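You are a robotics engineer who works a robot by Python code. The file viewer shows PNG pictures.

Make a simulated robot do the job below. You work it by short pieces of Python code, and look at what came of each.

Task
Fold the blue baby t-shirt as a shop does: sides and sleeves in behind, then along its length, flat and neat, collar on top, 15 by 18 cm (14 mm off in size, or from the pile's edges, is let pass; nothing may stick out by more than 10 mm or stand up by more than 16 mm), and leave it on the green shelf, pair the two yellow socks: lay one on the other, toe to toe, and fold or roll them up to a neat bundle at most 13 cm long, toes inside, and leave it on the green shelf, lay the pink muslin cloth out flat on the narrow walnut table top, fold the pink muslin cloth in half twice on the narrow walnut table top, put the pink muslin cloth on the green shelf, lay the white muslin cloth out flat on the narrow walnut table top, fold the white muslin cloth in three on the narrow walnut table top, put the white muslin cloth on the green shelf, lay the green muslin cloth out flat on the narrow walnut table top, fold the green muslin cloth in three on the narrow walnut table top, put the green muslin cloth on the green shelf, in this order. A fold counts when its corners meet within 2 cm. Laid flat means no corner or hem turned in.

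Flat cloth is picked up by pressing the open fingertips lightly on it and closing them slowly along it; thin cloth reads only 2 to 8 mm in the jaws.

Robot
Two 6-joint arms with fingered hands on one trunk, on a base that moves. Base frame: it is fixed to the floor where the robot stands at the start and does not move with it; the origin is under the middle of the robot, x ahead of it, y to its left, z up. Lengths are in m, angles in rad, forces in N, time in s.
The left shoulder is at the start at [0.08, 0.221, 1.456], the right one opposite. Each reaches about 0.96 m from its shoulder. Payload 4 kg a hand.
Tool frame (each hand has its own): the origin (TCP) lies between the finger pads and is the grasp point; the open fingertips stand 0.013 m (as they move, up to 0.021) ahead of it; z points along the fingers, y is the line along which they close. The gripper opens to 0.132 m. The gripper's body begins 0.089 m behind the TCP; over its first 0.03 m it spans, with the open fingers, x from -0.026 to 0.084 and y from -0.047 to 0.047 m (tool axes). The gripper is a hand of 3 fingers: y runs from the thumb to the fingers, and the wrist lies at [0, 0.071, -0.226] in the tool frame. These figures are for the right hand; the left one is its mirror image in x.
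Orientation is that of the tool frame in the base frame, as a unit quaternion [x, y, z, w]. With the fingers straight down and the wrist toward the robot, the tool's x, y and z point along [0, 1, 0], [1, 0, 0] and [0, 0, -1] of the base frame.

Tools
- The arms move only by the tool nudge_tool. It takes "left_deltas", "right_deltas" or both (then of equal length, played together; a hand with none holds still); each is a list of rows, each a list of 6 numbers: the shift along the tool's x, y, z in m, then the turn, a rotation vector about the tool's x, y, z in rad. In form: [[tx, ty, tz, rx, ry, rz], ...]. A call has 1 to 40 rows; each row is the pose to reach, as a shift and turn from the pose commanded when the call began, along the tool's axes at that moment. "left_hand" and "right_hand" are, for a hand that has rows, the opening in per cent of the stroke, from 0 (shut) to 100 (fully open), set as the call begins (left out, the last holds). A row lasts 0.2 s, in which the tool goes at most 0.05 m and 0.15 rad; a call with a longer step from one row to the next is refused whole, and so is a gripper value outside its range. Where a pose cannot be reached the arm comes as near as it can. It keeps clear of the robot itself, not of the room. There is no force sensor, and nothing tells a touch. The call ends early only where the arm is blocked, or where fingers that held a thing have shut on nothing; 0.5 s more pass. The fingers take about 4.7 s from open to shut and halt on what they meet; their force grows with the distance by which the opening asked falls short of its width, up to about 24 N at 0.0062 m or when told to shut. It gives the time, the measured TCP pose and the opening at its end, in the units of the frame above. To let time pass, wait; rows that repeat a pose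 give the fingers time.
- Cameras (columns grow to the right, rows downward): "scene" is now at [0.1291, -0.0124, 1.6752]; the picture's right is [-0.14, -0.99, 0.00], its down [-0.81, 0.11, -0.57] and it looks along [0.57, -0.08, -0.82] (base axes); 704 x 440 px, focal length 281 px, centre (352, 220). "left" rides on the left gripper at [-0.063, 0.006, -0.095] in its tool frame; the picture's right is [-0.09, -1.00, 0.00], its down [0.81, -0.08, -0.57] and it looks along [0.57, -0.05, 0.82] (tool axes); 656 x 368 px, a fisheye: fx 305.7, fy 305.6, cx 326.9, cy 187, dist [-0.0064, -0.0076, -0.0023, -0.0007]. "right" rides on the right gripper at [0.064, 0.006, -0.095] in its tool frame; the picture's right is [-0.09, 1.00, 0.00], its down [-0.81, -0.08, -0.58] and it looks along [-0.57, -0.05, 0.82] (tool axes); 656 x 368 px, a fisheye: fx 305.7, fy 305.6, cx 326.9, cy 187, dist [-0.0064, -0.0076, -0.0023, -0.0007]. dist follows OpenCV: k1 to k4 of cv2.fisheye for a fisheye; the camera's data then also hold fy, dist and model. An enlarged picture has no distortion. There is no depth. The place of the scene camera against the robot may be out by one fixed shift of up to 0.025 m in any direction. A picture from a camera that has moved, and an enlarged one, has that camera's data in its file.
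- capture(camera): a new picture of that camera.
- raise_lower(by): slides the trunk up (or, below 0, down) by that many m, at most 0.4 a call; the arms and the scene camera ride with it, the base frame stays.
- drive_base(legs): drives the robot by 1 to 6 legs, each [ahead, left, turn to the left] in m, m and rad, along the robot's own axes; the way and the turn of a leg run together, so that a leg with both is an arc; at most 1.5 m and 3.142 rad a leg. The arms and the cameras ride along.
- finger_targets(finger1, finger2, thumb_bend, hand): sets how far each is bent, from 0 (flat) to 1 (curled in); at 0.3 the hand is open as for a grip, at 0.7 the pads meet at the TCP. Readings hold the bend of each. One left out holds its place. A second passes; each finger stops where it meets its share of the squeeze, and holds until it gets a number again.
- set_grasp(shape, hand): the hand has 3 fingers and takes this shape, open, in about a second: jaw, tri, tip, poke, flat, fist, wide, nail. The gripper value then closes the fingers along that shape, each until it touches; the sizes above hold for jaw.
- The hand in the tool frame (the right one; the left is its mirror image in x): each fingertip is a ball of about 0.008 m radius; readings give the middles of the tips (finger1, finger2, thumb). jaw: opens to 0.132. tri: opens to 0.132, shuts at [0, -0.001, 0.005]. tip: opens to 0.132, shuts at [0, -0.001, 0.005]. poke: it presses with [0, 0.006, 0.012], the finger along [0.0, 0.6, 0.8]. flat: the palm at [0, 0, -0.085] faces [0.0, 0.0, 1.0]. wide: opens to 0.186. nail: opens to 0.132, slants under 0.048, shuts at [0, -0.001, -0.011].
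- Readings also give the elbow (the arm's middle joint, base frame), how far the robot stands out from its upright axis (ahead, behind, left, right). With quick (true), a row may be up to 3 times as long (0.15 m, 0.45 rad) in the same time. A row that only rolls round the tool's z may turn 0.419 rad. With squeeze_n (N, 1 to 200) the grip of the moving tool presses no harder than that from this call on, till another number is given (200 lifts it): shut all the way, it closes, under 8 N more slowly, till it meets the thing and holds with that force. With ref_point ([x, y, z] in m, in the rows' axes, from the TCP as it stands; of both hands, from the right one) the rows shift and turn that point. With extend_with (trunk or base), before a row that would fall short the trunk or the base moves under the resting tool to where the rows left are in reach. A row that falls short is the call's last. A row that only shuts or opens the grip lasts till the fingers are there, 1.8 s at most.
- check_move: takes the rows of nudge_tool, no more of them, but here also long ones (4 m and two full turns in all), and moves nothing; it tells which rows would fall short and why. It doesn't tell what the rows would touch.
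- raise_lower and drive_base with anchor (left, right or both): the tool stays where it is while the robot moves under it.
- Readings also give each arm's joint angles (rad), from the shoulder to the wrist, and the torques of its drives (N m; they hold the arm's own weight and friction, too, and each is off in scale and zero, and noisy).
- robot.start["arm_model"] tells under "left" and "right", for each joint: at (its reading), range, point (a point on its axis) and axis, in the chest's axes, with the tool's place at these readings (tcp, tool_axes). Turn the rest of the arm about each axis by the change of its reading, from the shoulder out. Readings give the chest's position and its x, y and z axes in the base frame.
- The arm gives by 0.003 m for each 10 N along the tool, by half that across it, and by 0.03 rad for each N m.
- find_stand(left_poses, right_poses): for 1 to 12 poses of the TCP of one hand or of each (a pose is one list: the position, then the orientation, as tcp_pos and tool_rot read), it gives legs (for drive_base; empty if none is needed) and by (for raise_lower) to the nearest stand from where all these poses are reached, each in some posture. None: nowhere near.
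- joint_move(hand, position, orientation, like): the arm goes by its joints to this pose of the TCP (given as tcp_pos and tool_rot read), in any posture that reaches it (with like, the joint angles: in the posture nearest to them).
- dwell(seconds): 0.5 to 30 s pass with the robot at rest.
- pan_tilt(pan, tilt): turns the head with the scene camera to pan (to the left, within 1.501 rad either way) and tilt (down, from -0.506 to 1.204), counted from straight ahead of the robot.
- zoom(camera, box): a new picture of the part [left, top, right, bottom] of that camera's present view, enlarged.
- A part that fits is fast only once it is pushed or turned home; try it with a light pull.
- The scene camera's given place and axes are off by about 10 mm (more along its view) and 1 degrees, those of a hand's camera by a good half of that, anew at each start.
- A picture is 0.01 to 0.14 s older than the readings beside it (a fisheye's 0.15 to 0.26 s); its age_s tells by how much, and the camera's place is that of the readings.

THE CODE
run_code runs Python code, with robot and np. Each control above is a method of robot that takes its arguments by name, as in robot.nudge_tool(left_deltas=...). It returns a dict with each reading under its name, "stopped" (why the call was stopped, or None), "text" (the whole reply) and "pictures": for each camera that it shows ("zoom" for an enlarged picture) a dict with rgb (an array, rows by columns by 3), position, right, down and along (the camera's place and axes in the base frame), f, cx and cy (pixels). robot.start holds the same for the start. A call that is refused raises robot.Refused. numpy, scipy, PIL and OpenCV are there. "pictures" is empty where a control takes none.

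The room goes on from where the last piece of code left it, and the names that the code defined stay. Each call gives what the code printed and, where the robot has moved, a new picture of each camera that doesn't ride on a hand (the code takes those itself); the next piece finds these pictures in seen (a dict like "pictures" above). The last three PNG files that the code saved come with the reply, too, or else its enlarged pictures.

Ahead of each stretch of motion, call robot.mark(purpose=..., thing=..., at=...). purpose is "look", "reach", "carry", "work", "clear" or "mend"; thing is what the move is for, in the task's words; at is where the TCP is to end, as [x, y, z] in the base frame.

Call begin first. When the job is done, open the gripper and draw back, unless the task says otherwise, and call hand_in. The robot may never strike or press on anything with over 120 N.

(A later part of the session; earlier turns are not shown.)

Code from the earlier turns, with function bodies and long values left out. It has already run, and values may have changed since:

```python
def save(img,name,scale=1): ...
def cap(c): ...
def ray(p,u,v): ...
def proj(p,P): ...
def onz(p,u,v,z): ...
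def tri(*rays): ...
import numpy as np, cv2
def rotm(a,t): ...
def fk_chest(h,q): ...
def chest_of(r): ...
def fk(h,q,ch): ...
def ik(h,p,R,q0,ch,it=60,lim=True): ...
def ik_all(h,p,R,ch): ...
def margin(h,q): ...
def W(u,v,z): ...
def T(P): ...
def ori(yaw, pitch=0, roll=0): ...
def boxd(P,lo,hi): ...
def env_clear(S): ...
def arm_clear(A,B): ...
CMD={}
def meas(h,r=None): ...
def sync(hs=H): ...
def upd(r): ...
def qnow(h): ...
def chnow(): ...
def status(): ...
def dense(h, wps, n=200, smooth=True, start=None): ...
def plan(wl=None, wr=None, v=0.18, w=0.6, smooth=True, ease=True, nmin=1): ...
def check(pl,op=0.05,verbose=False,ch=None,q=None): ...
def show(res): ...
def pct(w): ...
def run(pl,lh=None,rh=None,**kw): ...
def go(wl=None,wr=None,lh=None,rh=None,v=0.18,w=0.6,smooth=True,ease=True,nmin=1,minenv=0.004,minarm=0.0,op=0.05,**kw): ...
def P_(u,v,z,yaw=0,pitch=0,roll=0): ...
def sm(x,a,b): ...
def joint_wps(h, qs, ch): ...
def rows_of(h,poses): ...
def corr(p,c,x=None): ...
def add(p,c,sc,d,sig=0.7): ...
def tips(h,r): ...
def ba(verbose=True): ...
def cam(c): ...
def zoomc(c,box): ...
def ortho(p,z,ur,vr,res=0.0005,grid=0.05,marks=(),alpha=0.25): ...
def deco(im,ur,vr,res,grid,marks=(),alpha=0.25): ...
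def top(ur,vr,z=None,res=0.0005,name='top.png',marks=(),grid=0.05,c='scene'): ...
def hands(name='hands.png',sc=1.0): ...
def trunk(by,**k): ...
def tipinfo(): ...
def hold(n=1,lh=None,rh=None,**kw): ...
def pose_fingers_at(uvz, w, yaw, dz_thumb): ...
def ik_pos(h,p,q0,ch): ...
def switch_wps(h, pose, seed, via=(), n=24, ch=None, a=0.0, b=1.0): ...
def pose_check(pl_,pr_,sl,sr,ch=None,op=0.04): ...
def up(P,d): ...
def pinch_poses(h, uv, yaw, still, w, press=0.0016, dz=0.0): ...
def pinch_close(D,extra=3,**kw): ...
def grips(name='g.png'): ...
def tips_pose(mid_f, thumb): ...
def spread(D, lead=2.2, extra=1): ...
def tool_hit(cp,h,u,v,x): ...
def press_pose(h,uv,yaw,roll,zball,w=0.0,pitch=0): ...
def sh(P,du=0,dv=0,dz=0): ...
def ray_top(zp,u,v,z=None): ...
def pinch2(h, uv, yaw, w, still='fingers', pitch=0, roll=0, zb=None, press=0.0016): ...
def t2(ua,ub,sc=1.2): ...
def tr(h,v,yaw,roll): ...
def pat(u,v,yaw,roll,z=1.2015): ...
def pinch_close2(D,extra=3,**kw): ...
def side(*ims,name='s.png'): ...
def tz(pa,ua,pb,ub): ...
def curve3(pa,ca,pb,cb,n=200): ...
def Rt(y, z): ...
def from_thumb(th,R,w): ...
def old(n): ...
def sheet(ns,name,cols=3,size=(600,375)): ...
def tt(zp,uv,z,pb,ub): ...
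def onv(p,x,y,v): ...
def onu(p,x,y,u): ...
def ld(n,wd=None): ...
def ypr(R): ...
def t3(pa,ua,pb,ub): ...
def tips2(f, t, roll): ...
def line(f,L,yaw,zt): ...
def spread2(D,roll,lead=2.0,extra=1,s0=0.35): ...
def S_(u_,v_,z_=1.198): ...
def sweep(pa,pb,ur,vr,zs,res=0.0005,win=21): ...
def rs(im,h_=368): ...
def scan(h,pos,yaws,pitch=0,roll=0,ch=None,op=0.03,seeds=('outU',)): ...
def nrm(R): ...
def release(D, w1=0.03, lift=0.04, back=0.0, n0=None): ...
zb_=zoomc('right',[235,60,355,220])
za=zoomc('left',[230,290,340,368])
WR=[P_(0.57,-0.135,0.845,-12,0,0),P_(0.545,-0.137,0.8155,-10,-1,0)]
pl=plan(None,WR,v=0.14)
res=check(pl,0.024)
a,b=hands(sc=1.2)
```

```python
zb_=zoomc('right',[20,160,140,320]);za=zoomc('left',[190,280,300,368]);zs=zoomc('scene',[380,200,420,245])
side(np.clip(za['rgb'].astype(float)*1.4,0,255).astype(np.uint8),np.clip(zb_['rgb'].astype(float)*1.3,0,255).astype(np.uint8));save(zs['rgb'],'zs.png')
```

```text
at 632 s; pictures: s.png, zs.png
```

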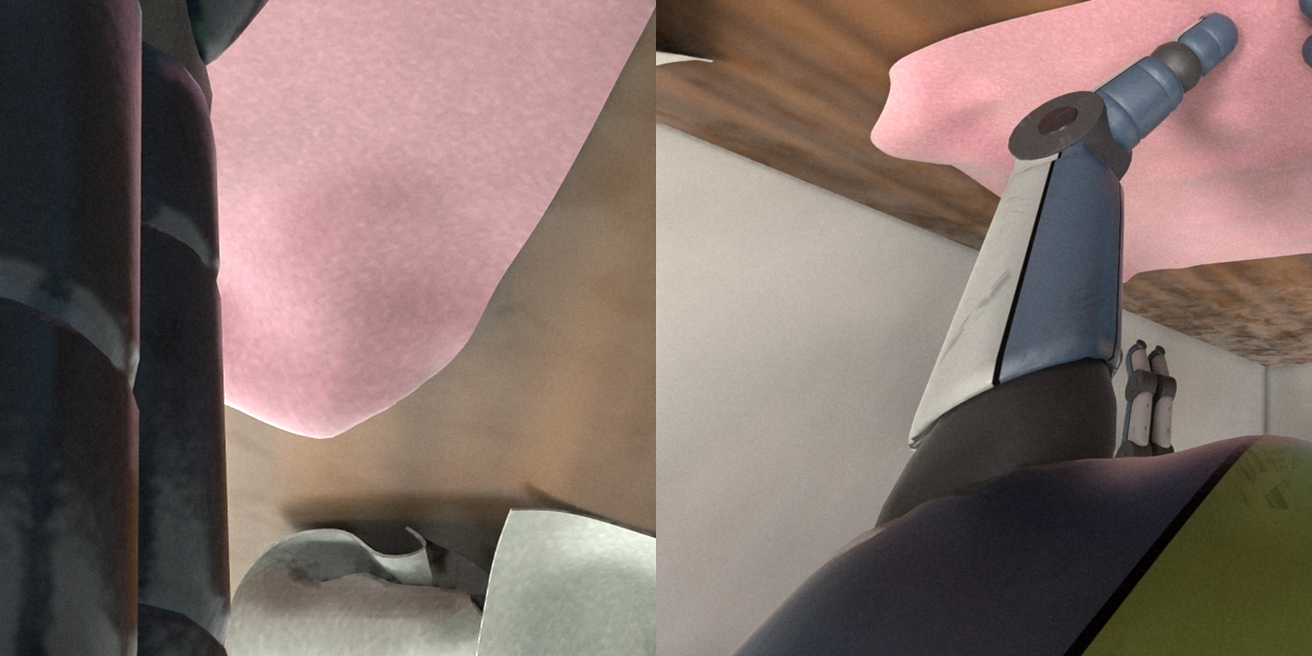

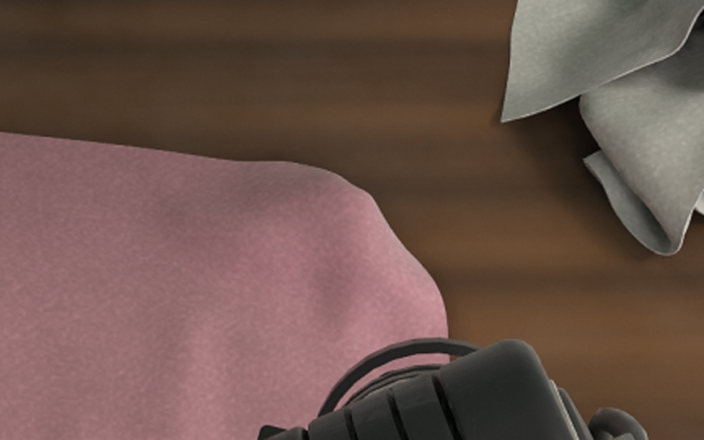

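```python
WL=[P_(0.685,0.07,0.842,5,-1,0),P_(0.675,0.05,0.8150,2,-1,0)]
go(WL,None,v=0.09,op=0.024);status()
WL=[P_(0.660,0.085,0.8150,7,-1,0),P_(0.645,0.118,0.8150,11,-1,0)];WR=[P_(0.467,-0.107,0.8155,-13,-1,0),P_(0.466,-0.09,0.8155,-9,-1,0)]
pl=plan(WL,WR,v=0.06);res=check(pl,0.024);show(res)
go(WL,WR,v=0.06,op=0.024);status()
a,b=hands(sc=1.2)
zp=top((0.38,0.79),(-0.2,0.2),0.804,0.0005,grid=0.02)
```

```text
left uvz [0.6751 0.0498 0.8147] err mm [ 0.1 -0.2 -0.3] rot err 0.006 w 0.0253 q [-0.43  0.58  1.04 -0.27 -0.98 -2.72]
right uvz [ 0.4677 -0.1249  0.8159] err mm [-0.3  0.1  0.4] rot err 0.007 w 0.0243 q [-0.24 -0.16  2.02 -0.41 -1.31 -2.49]
clock 634.4 chest z 1.3576 stopped None
{'ik': 0, 'mar': (0.29, 'left', 0, [-0.42, 0.58, 1.03, -0.26, -0.98, -2.71]), 'env': (0.018, 'fing', 'table', 'left', 0), 'arm': (0.11, 'fore', 'wrist', 0), 'jump': 0.04, 'N': 9} {'left': [-0.34, 0.44, 1.25, -0.3, -1.08, -2.66], 'right': [-0.31, -0.14, 2.0, -0.37, -1.28, -2.57]}
left uvz [0.645  0.1179 0.8149] err mm [ 0.  -0.1 -0.1] rot err 0.008 w 0.0246 q [-0.34  0.43  1.27 -0.3  -1.08 -2.66]
right uvz [ 0.4654 -0.091   0.8159] err mm [-0.6 -1.   0.4] rot err 0.005 w 0.0246 q [-0.31 -0.14  2.01 -0.38 -1.29 -2.56]
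clock 636.7 chest z 1.3576 stopped None
at 637 s; pictures: scene, hands.png, top.png
```

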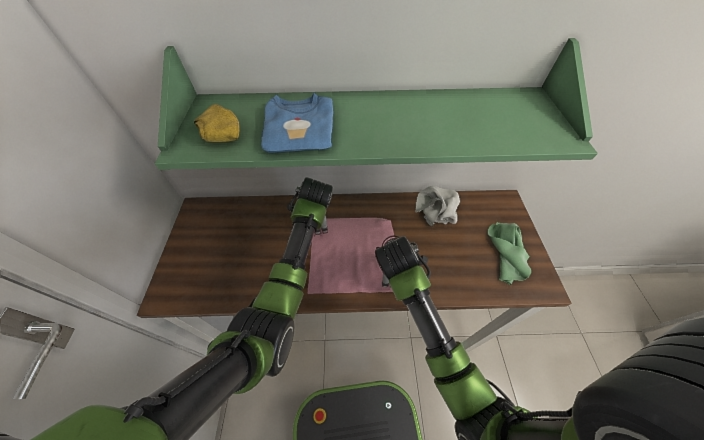

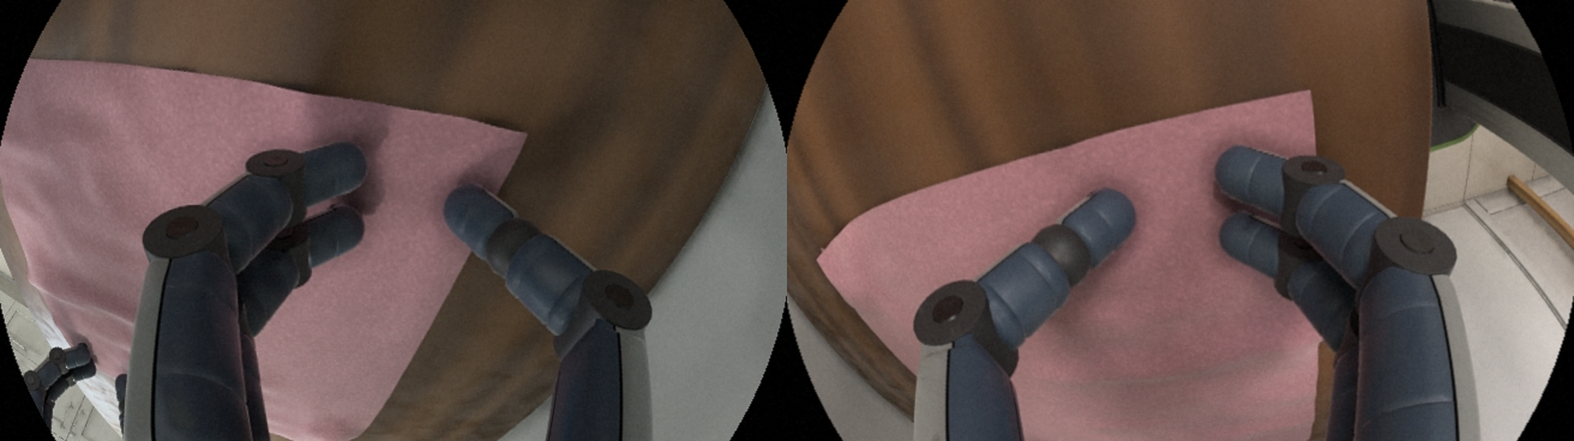

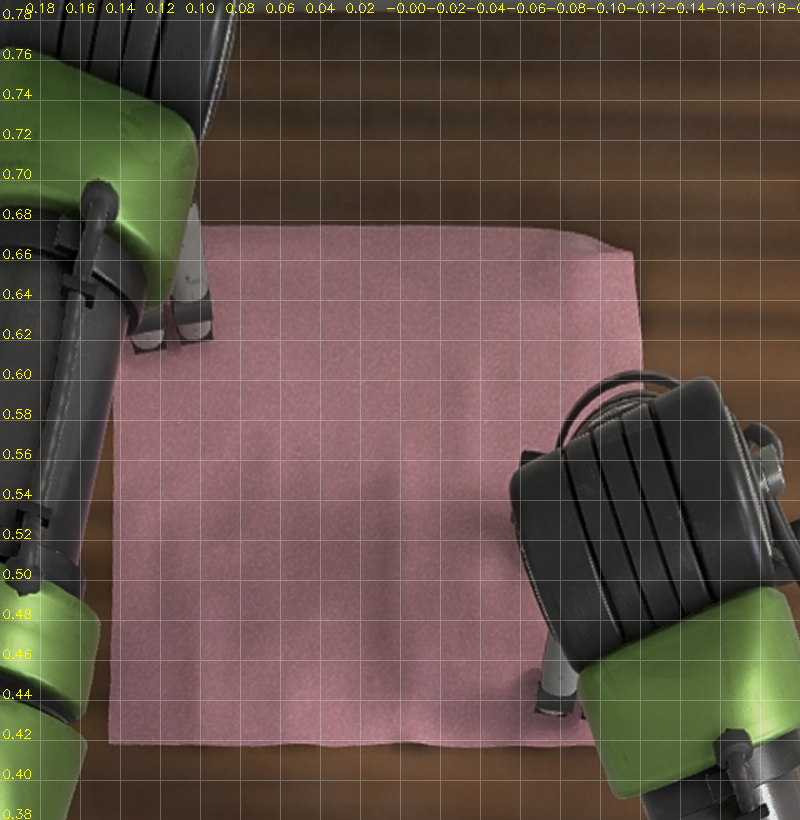

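```python
robot.mark(purpose='reach',thing='far corners of the pink muslin cloth',at=W(0.66,0.01,0.85).tolist())
WL=[up(CMD['left'],0.02),P_(0.65,0.125,0.85,20,0,0),P_(0.655,0.128,0.855,30,0,0)];WR=[up(CMD['right'],0.02),P_(0.56,-0.11,0.853,-20,0,0),P_(0.665,-0.125,0.853,-35,0,0)]
pl=plan(WL,WR,v=0.14);res=check(pl,0.024);show(res)
go(WL,WR,v=0.14,op=0.024);status()
zb_=zoomc('right',[230,60,450,280]);za=zoomc('left',[130,230,330,368]);side(za['rgb'],zb_['rgb'])
zp=top((0.38,0.79),(-0.2,0.2),0.804,0.0005,grid=0.02)
```

```text
{'ik': 0, 'mar': (0.33, 'left', 0, [-0.34, 0.45, 1.28, -0.29, -1.1, -2.67]), 'env': (0.026, 'fing', 'table', 'left', 0), 'arm': (0.071, 'wrist', 'wrist', 9), 'jump': 0.11, 'N': 10} {'left': [-0.35, 0.5, 1.27, -0.49, -1.27, -2.35], 'right': [-0.14, 0.4, 1.43, -0.52, -1.36, -2.3]}
left uvz [0.6554 0.1276 0.8539] err mm [ 0.4 -0.4 -1.1] rot err 0.003 w 0.0238 q [-0.36  0.49  1.3  -0.49 -1.28 -2.35]
right uvz [ 0.6641 -0.1253  0.8518] err mm [-0.9 -0.3 -1.2] rot err 0.002 w 0.0246 q [-0.14  0.38  1.46 -0.52 -1.37 -2.3 ]
clock 639.2 chest z 1.3576 stopped None
at 639 s; pictures: scene, s.png, top.png
```

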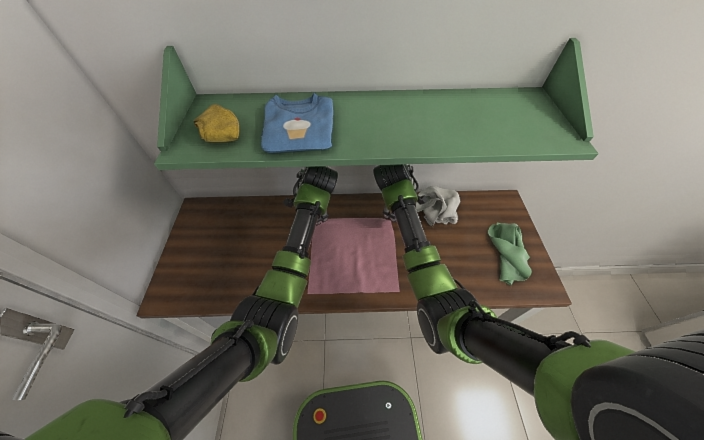

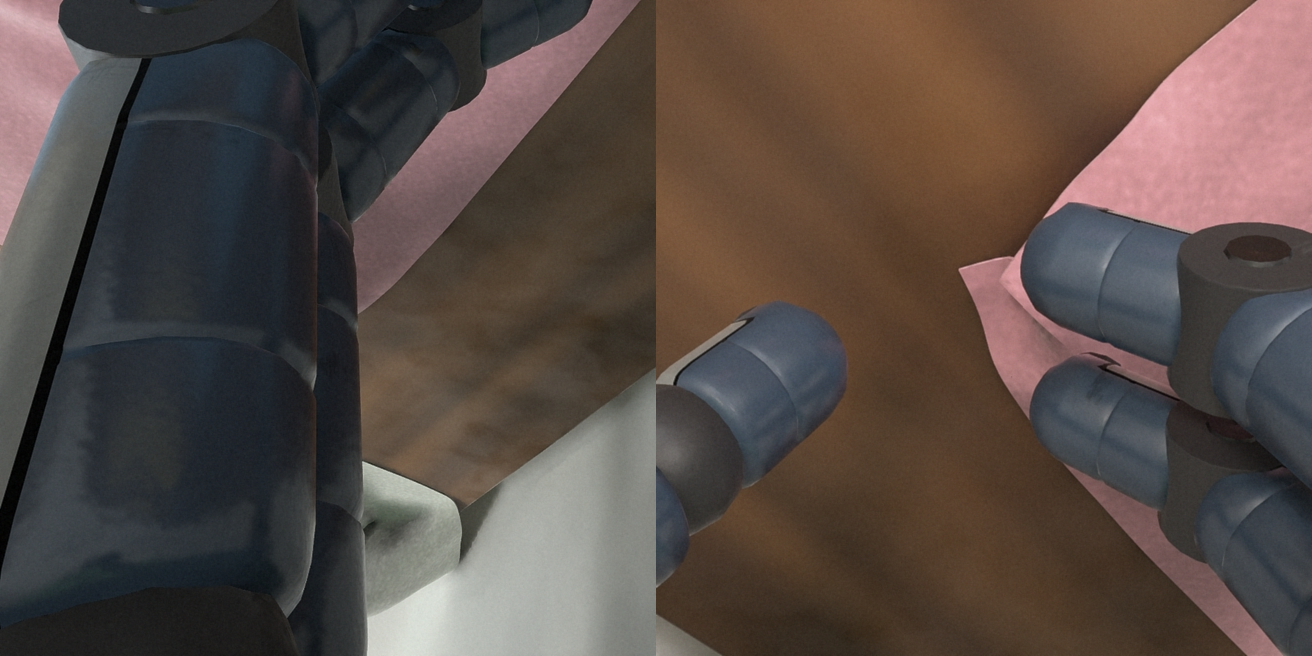

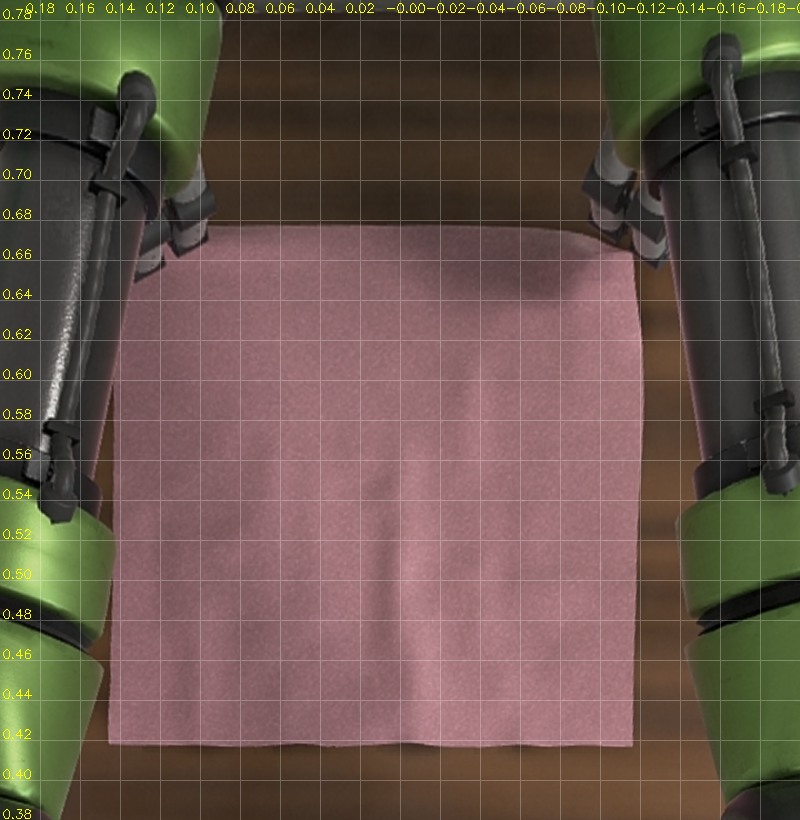

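```python
print('tip',T(onz(zb_,303,268,0.804)),'pleat',t3(zp,proj(zp,W(0.664,-0.116,0.804)),zb_,(346,280)))
save(ortho(zb_,0.804,(0.60,0.70),(-0.15,-0.05),0.0002,0.01),'o.png')
za=zoomc('left',[220,40,480,260]);save(ortho(za,0.804,(0.60,0.70),(0.08,0.18),0.0002,0.01),'o2.png')
```

```text
tip [ 0.6665 -0.1153  0.804 ] pleat (array([ 0.6581, -0.1137,  0.8144]), 1.2)
at 639 s; pictures: o.png, o2.png
```

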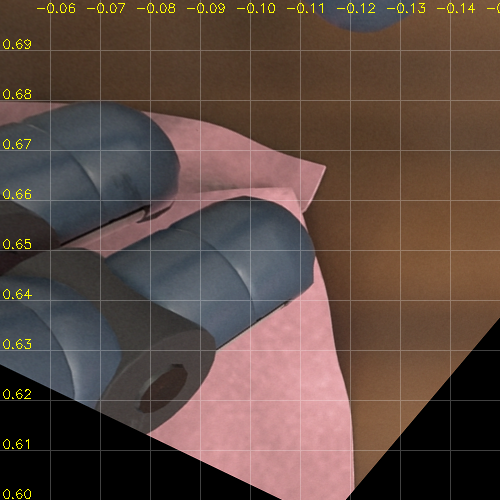

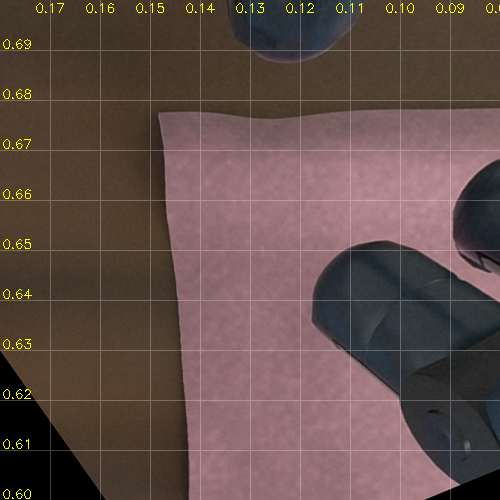

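```python
robot.mark(purpose='work',thing='far right corner of the pink muslin cloth, smoothed',at=W(0.657,-0.097,0.815).tolist())
f0=(0.628,-0.089,0.8105);t0=(0.668,-0.099,0.8100);f1=f0;t1=(0.6865,-0.1045,0.8100)
P0,w0=tips2(f0,t0,0);print(w0,ypr(P0[1]))
go(None,[up(P0,0.018),P0],v=0.07,op=0.024)
spread2({'right':(f0,t0,f1,t1)},{'right':0});status()
go(None,[up(CMD['right'],0.015),P_(0.665,-0.11,0.853,-25,0,0)],None,None,v=0.08,op=0.04);status()
zb_=zoomc('right',[200,40,460,280]);save(zb_['rgb'],'b.png')
zp=top((0.38,0.79),(-0.2,0.2),0.804,0.0005,grid=0.02)
```

```text
0.024234087840038422 [-14.   -2.    0.5]
left uvz [0.6549 0.1277 0.8546] err mm [-0.1 -0.3 -0.4] rot err 0.003 w 0.0238 q [-0.36  0.49  1.3  -0.49 -1.28 -2.35]
right uvz [ 0.6562 -0.0965  0.8157] err mm [-0.7  0.2  0.9] rot err 0.004 w 0.0397 q [-0.15  0.34  1.42 -0.34 -1.18 -2.58]
clock 642.8 chest z 1.3577 stopped None
left uvz [0.6555 0.1275 0.8541] err mm [ 0.5 -0.5 -0.9] rot err 0.003 w 0.0238 q [-0.36  0.49  1.3  -0.49 -1.28 -2.35]
right uvz [ 0.6648 -0.1102  0.8524] err mm [-0.2 -0.2 -0.6] rot err 0.005 w 0.0435 q [-0.15  0.37  1.48 -0.44 -1.3  -2.45]
clock 644.5 chest z 1.3576 stopped None
at 644 s; pictures: scene, b.png, top.png
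```

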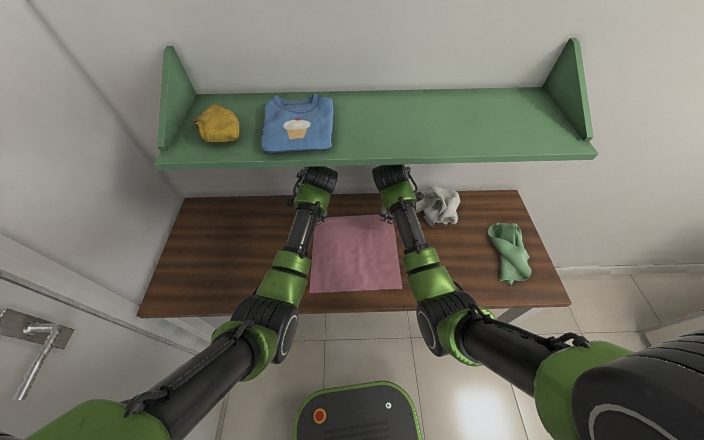

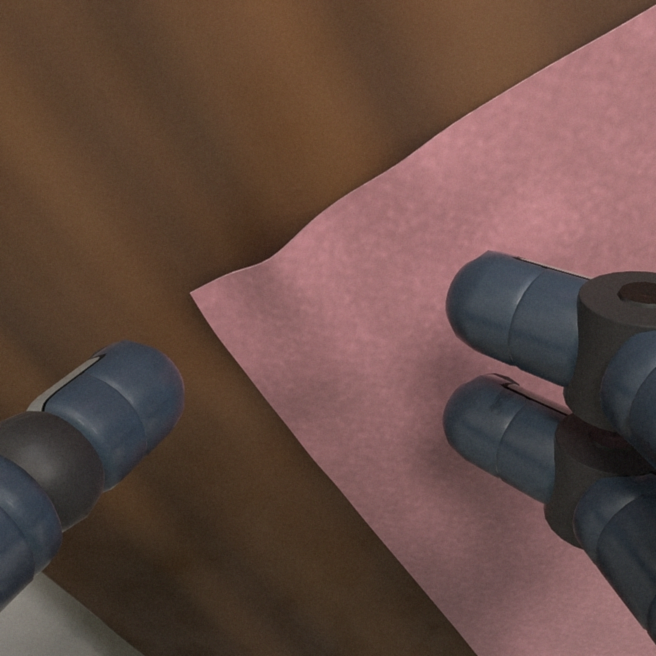

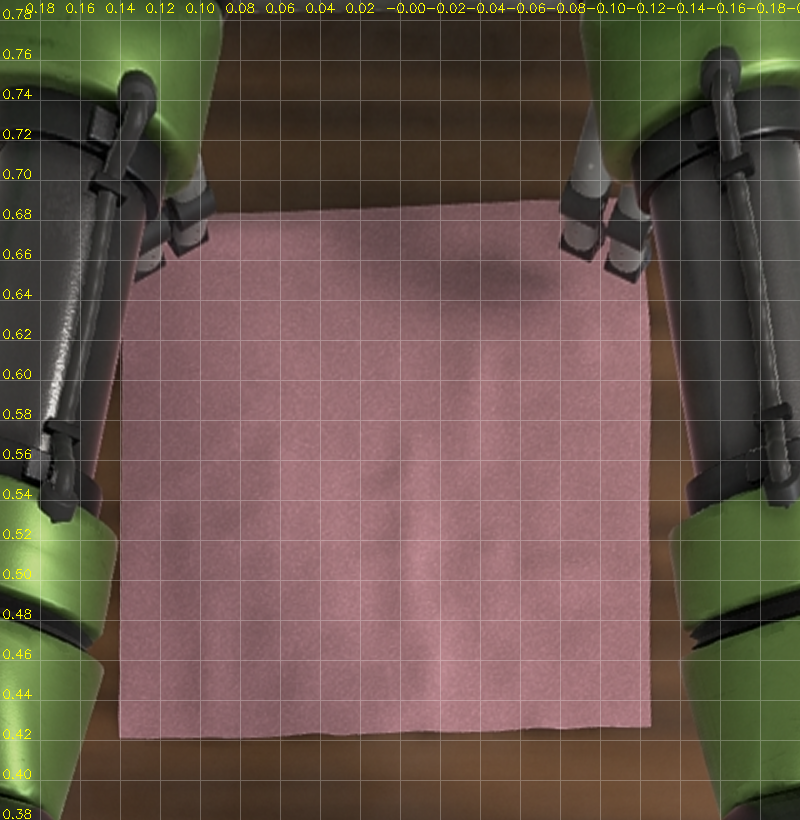

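```python
FR=T(onz(zb_,191,292,0.804));za=zoomc('left',[220,40,480,260]);print('FR',FR)
save(ortho(za,0.804,(0.60,0.70),(0.08,0.18),0.0002,0.01),'o2.png')
robot.mark(purpose='reach',thing='far corners of the pink muslin cloth',at=W(0.66,0.01,0.815).tolist())
AL,BL=pinch2('left',(0.6435,0.121),9,0.021,'fingers',pitch=-1.5,roll=0,zb=0.8105)
AR,BR=pinch2('right',(0.651,-0.099),-8,0.021,'fingers',pitch=-1.5,roll=0,zb=0.8103)
go([up(AL,0.018),AL],[up(AR,0.018),AR],0.021,0.021,v=0.05,op=0.024);status();tipinfo()
grips('g0.png')
pinch_close({'left':(AL,BL),'right':(AR,BR)});status()
grips()
```

```text
FR [ 0.6917 -0.12    0.804 ]
left uvz [0.6627 0.124  0.8154] err mm [0.3 0.  0.4] rot err 0.003 w 0.0211 q [-0.32  0.49  1.19 -0.26 -1.06 -2.72]
right uvz [ 0.6704 -0.1025  0.8158] err mm [ 0.4 -0.9  1. ] rot err 0.004 w 0.0213 q [-0.12  0.37  1.38 -0.26 -1.12 -2.74]
clock 646.5 chest z 1.3577 stopped None
left tips uvz [[0.6419, 0.1323, 0.8111], [0.6466, 0.1092, 0.8102], [0.6813, 0.1271, 0.811]] bend [0.64, 0.64, 0.64] tq [1.02, 16.45, -0.25, 7.49, -0.3, 0.28, -0.09]
right tips uvz [[0.651, -0.1125, 0.812], [0.6533, -0.0881, 0.811], [0.6875, -0.1054, 0.8117]] bend [0.64, 0.64, 0.64] tq [-1.0, 15.29, -0.06, 6.74, -0.03, -0.02, -0.14]
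left uvz [0.6496 0.1216 0.8152] err mm [ 0.  -0.3 -0.1] rot err 0.004 w 0.0 q [-0.33  0.45  1.25 -0.26 -1.08 -2.72]
right uvz [ 0.6572 -0.0999  0.8166] err mm [ 0.1 -0.   1.5] rot err 0.003 w 0.0 q [-0.13  0.33  1.44 -0.26 -1.14 -2.73]
clock 648.6 chest z 1.3576 stopped None
at 649 s; pictures: scene, o2.png, g0.png, g.png
```

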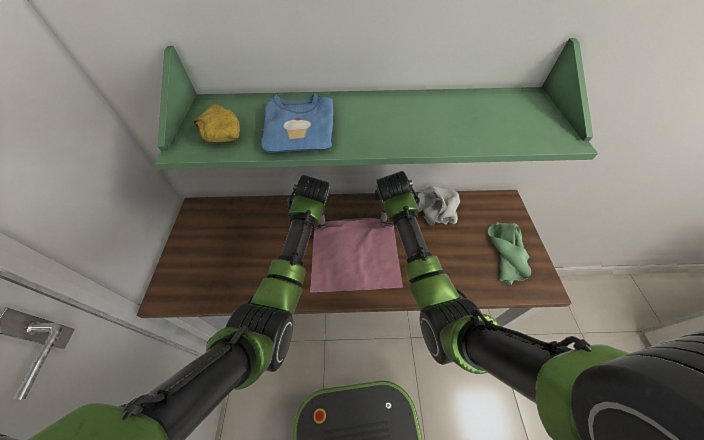

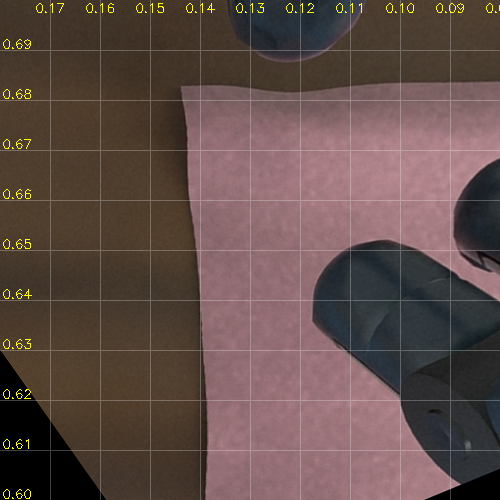

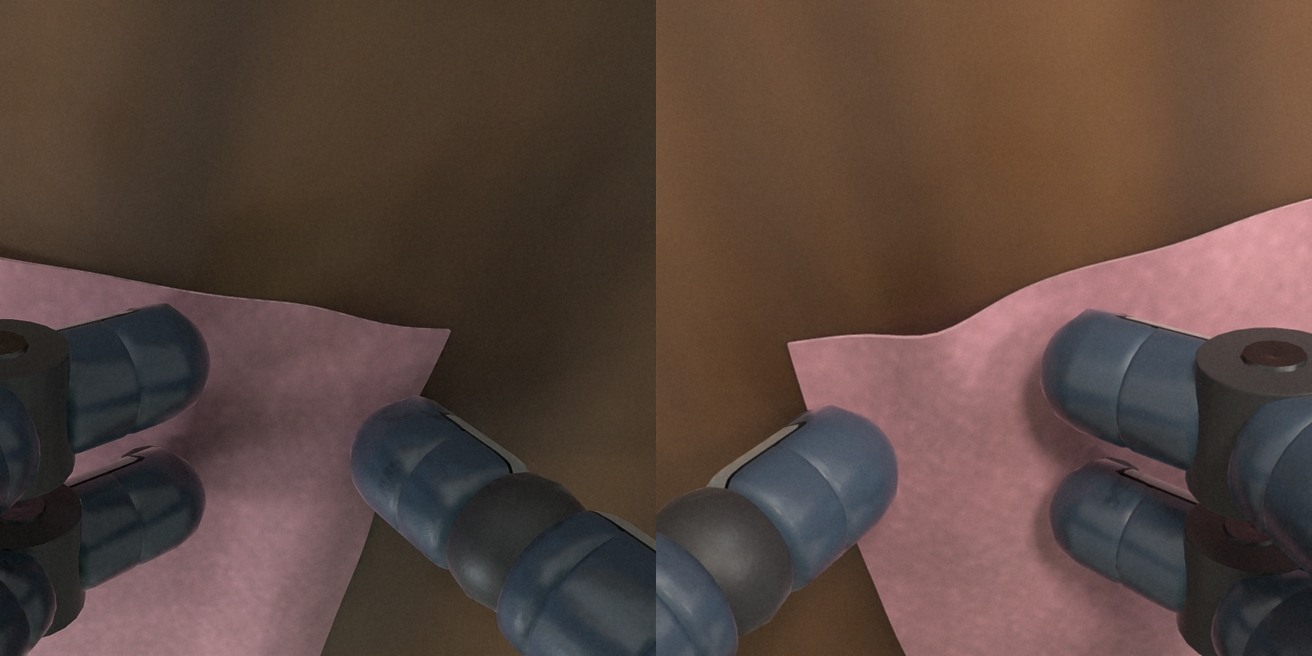

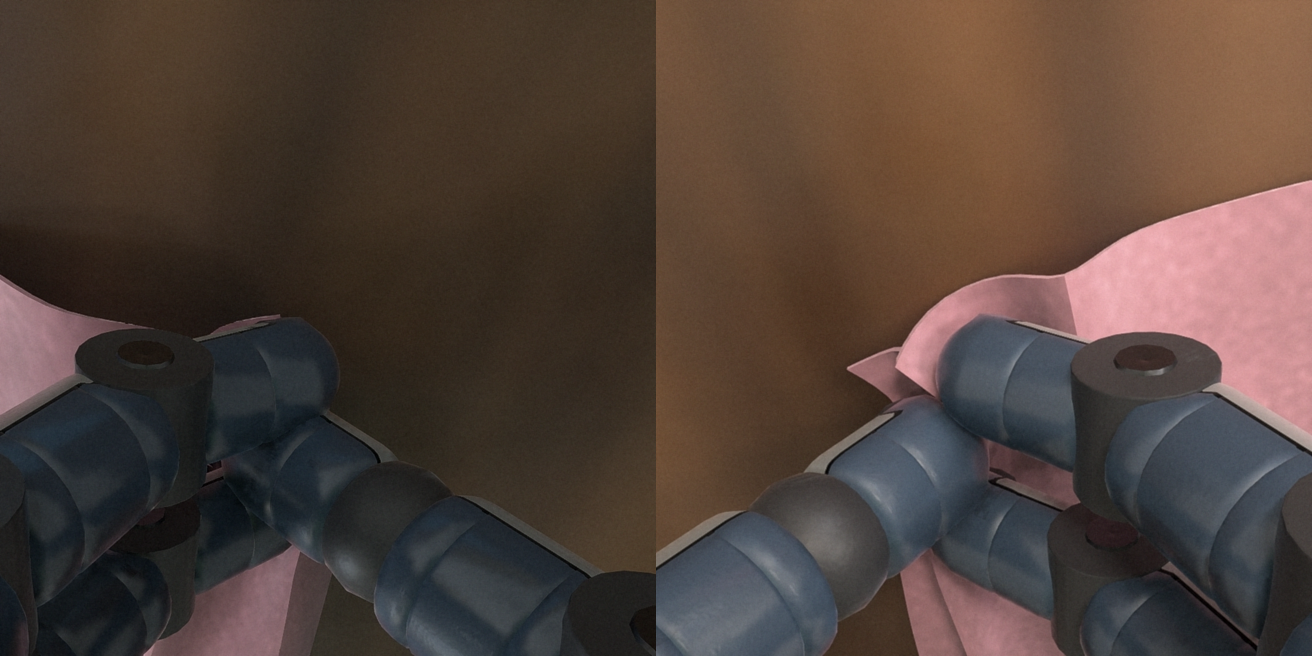

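```python
robot.mark(purpose='work',thing='pink muslin cloth, first fold',at=W(0.455,0.01,0.83).tolist())
go([P_(0.642,0.1215,0.843,9,3,0)],[P_(0.649,-0.100,0.843,-8,3,0)],v=0.05,op=0.0);status()
a,b=hands(sc=1.2);grips()
```

```text
left uvz [0.6426 0.1214 0.842 ] err mm [ 0.6 -0.1 -1. ] rot err 0.007 w 0.0 q [-0.34  0.38  1.42 -0.29 -1.1  -2.72]
right uvz [ 0.6482 -0.1005  0.8417] err mm [-0.8 -0.5 -1.3] rot err 0.006 w 0.0 q [-0.14  0.27  1.58 -0.28 -1.16 -2.72]
clock 650.5 chest z 1.3576 stopped None
at 651 s; pictures: scene, hands.png, g.png
```

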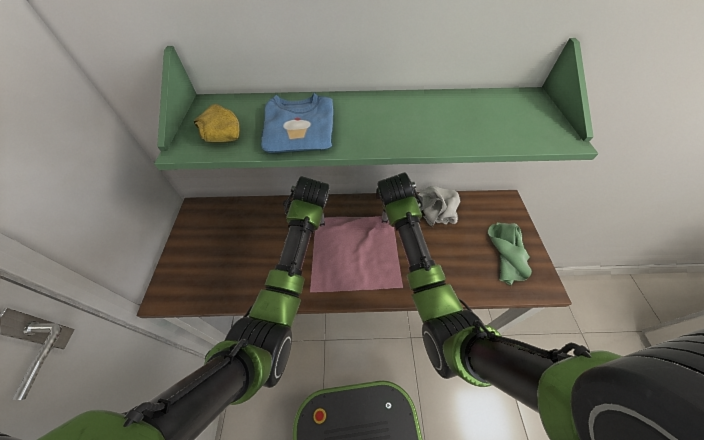

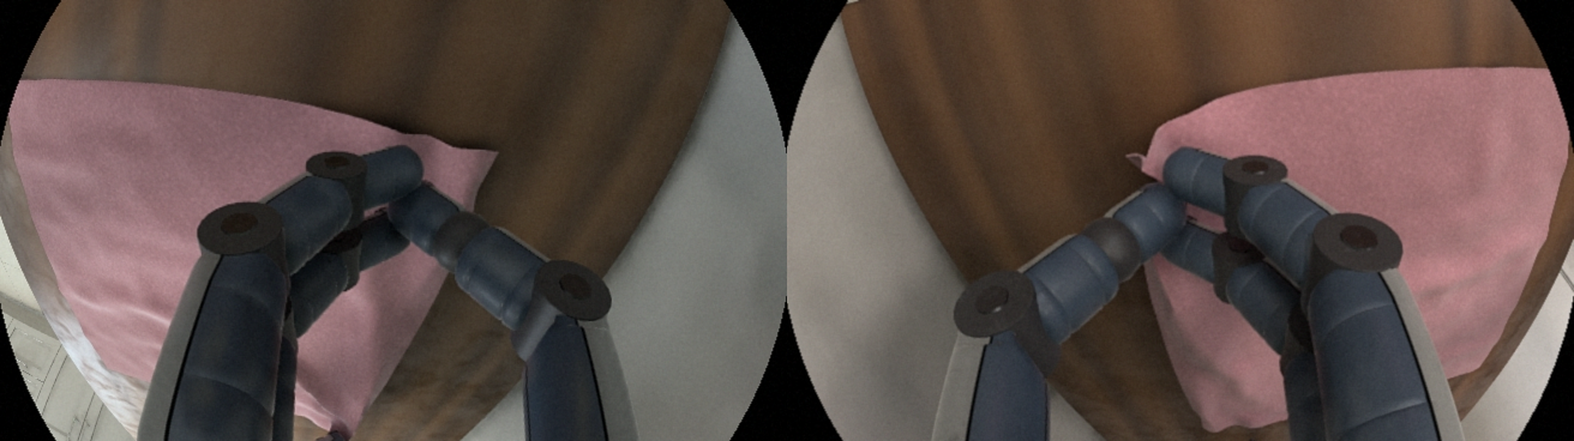

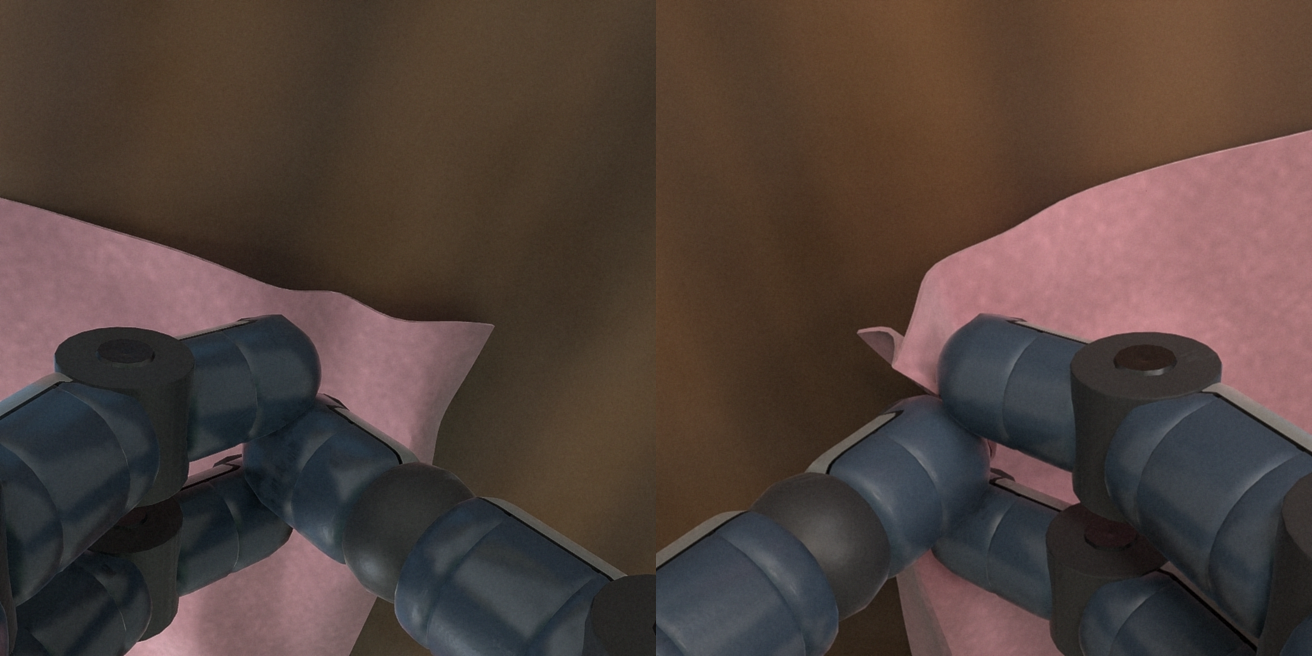

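```python
za=zoomc('left',[200,20,480,280]);save(ortho(za,0.805,(0.58,0.70),(0.06,0.18),0.00025,0.01),'o2.png')
zp=top((0.38,0.79),(-0.2,0.2),0.804,0.0006,grid=0.02)
```

```text
at 654 s; pictures: o2.png, top.png
```

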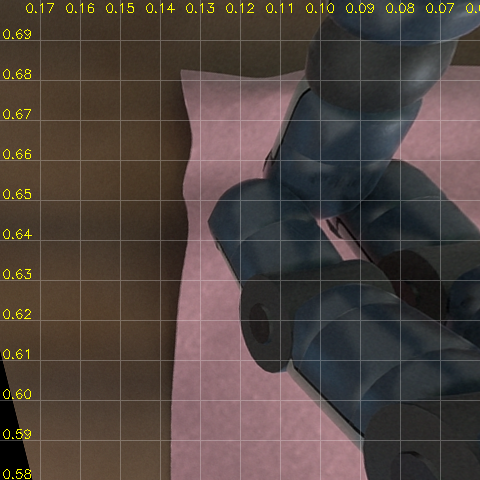

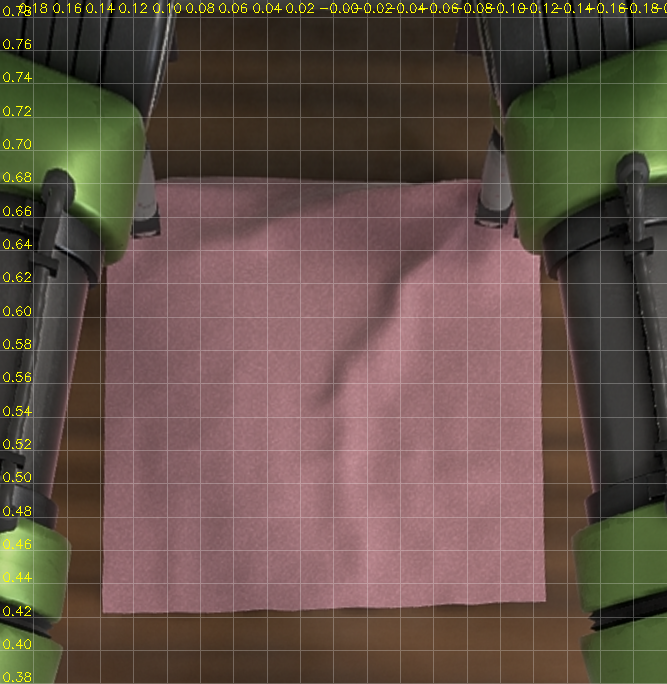

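```python
robot.mark(purpose='mend',thing='far left corner of the pink muslin cloth',at=W(0.645,0.12,0.815).tolist())
AL,BL=pinch2('left',(0.639,0.119),9,0.031,'fingers',pitch=0,roll=0,zb=0.8088)
go([up(AL,0.024),AL],None,0.031,None,v=0.03,op=0.03);status();tipinfo()
za=zoomc('left',[240,50,460,220]);i0=za['rgb']
pinch_close({'left':(AL,BL)});status();tipinfo()
za=zoomc('left',[240,50,460,220]);side(i0,za['rgb'])
```

```text
left uvz [0.6631 0.1229 0.8151] err mm [0.4 0.2 1.3] rot err 0.007 w 0.0309 q [-0.33  0.47  1.22 -0.28 -1.03 -2.71]
right uvz [ 0.6479 -0.1005  0.8421] err mm [-1.1 -0.5 -0.9] rot err 0.006 w 0.0 q [-0.14  0.27  1.58 -0.28 -1.16 -2.72]
clock 656.6 chest z 1.3577 stopped None
left tips uvz [[0.6389, 0.131, 0.8099], [0.6406, 0.1074, 0.8101], [0.6874, 0.1262, 0.8109]] bend [0.61, 0.6, 0.6] tq [0.85, 16.85, -0.13, 7.55, -0.16, 0.58, 0.0]
right tips uvz [[0.6415, -0.1124, 0.8355], [0.6483, -0.0888, 0.8374], [0.6539, -0.1014, 0.8384]] bend [0.71, 0.73, 0.7] tq [-0.79, 16.86, -0.12, 8.56, -0.31, 0.6, -0.04]
left uvz [0.6461 0.12   0.8151] err mm [1.2 0.  1.3] rot err 0.009 w 0.0 q [-0.34  0.42  1.29 -0.29 -1.06 -2.7 ]
right uvz [ 0.648  -0.1005  0.842 ] err mm [-1.  -0.5 -1. ] rot err 0.006 w 0.0 q [-0.14  0.27  1.58 -0.28 -1.16 -2.72]
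clock 659.2 chest z 1.3576 stopped None
left tips uvz [[0.6397, 0.1307, 0.8085], [0.6442, 0.1072, 0.8103], [0.6513, 0.1213, 0.8111]] bend [0.71, 0.72, 0.7] tq [0.84, 14.51, -0.32, 6.45, -0.08, 0.16, -0.09]
right tips uvz [[0.6416, -0.1124, 0.8354], [0.6484, -0.0888, 0.8373], [0.654, -0.1014, 0.8383]] bend [0.71, 0.73, 0.7] tq [-0.73, 16.45, -0.2, 9.07, -0.28, 0.5, -0.15]
at 659 s; pictures: scene, s.png
```

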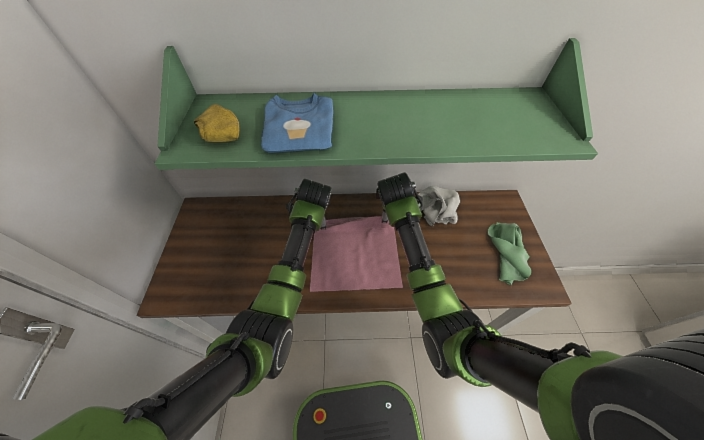

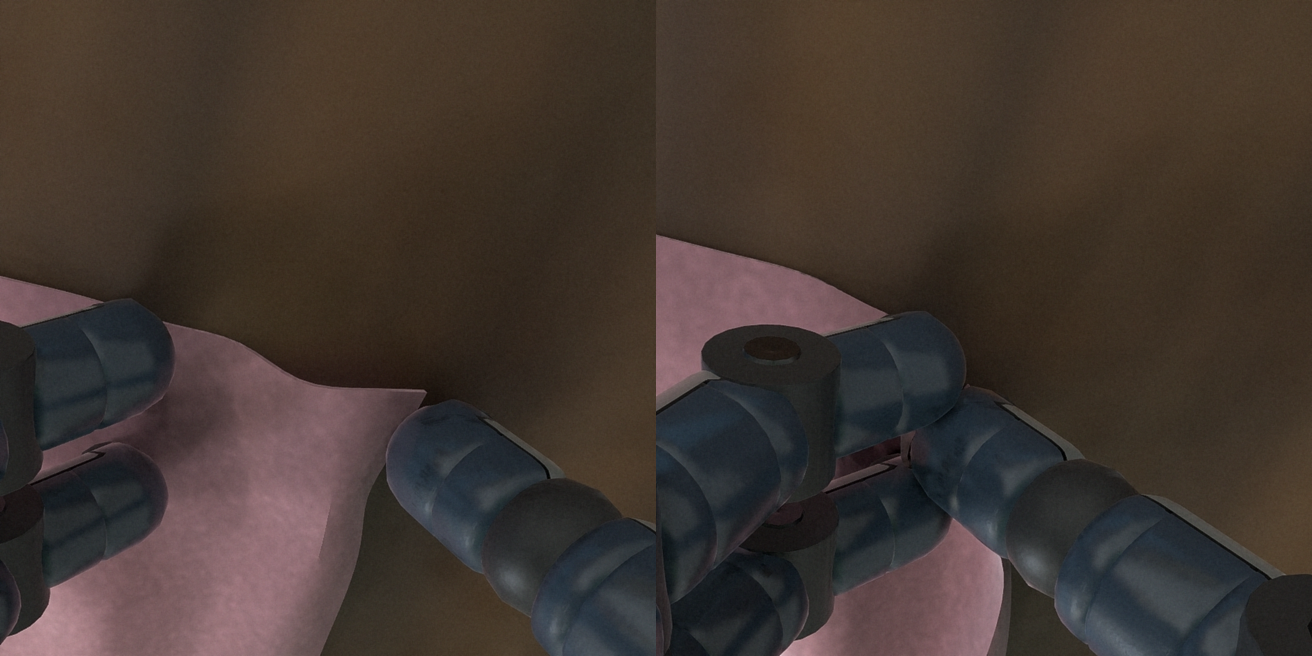

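```python
robot.mark(purpose='work',thing='pink muslin cloth, first fold',at=W(0.455,0.01,0.83).tolist())
go([P_(0.638,0.120,0.843,9,3,0)],None,v=0.05,op=0.0);status()
za=zoomc('left',[200,30,480,280]);zb_=zoomc('right',[230,270,430,368]);side(za['rgb'],zb_['rgb'])
```

```text
left uvz [0.6379 0.1195 0.8423] err mm [-0.1 -0.5 -0.7] rot err 0.005 w 0.0 q [-0.35  0.37  1.44 -0.29 -1.11 -2.71]
right uvz [ 0.6482 -0.1005  0.8419] err mm [-0.8 -0.5 -1.1] rot err 0.006 w 0.0 q [-0.14  0.27  1.58 -0.28 -1.16 -2.72]
clock 661.0 chest z 1.3576 stopped None
at 661 s; pictures: scene, s.png
```

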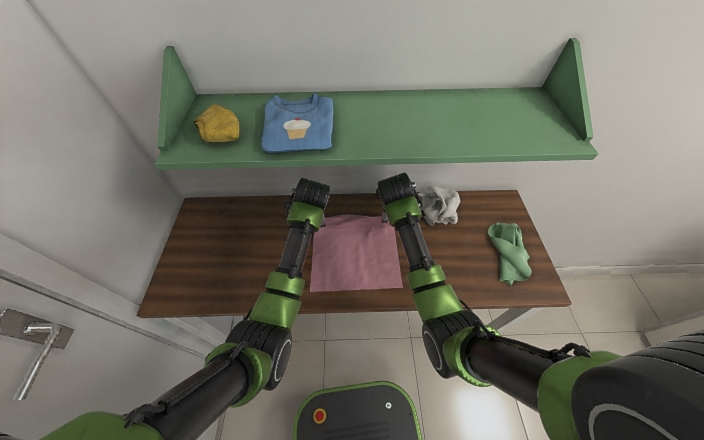

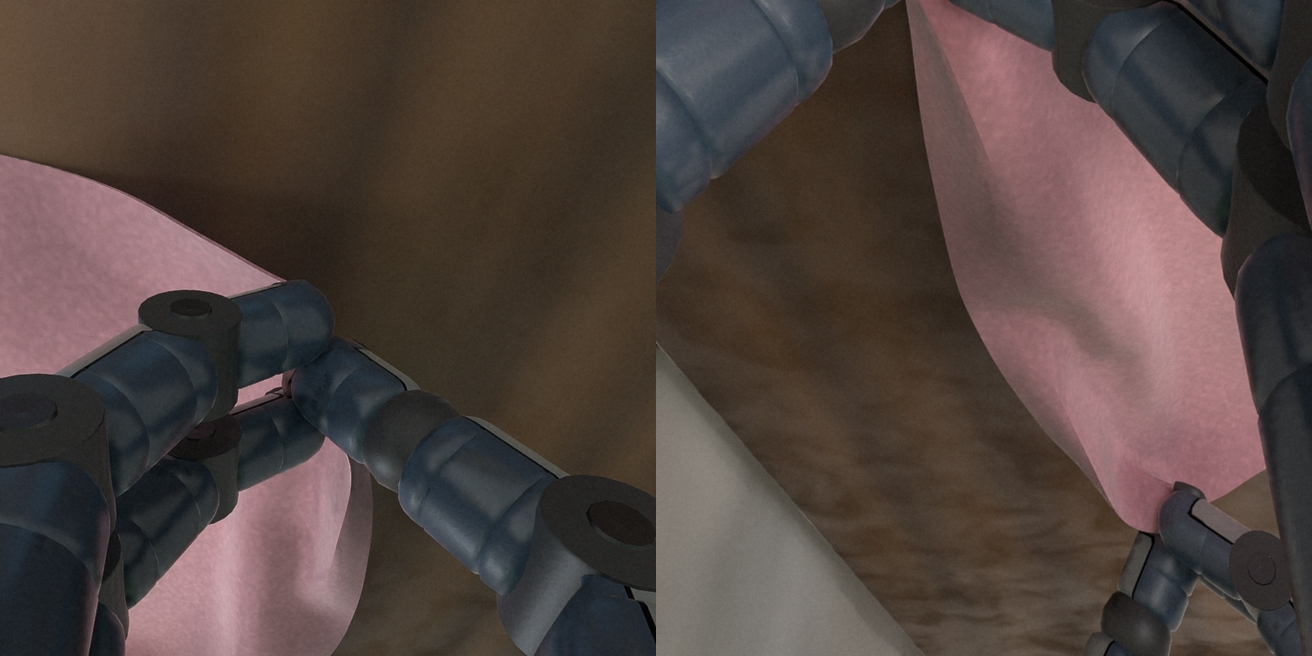

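```python
us=[0.612,0.555,0.50,0.466];zs_=[0.874,0.893,0.873,0.838];ps=[13,28,42,52]
WL=[P_(u_,0.121+0.0003*i,z_,8,p_,0) for i,(u_,z_,p_) in enumerate(zip(us,zs_,ps))]
WR=[P_(u_+0.004*(1-i/3),-0.101-0.001*i,z_+0.003*(i<3),-7,p_,0) for i,(u_,z_,p_) in enumerate(zip(us,zs_,ps))]
pl=plan(WL,WR,v=0.075,w=0.4);res=check(pl,0.0);show(res)
go(WL,WR,v=0.075,w=0.4,op=0.0);status()
a,b=hands(sc=1.2)
zp=top((0.38,0.70),(-0.2,0.2),0.804,0.0005,grid=0.02)
```

```text
{'ik': 0, 'mar': (0.28, 'right', 0, [-0.15, 0.27, 1.59, -0.29, -1.15, -2.72]), 'env': (0.015, 'fing', 'table', 'left', 16), 'arm': (0.092, 'wrist', 'wrist', 0), 'jump': 0.2, 'N': 17} {'left': [-0.66, -0.41, 1.86, -1.77, -0.65, -1.23], 'right': [-0.58, -0.51, 1.92, -1.77, -0.79, -1.22]}
left uvz [0.4657 0.1217 0.8371] err mm [-0.3 -0.2 -0.9] rot err 0.005 w 0.0 q [-0.66 -0.41  1.86 -1.78 -0.65 -1.23]
right uvz [ 0.4649 -0.1036  0.8372] err mm [-1.1  0.4 -0.8] rot err 0.002 w 0.0 q [-0.58 -0.51  1.92 -1.77 -0.79 -1.22]
clock 667.9 chest z 1.3576 stopped None
at 669 s; pictures: scene, hands.png, top.png
```

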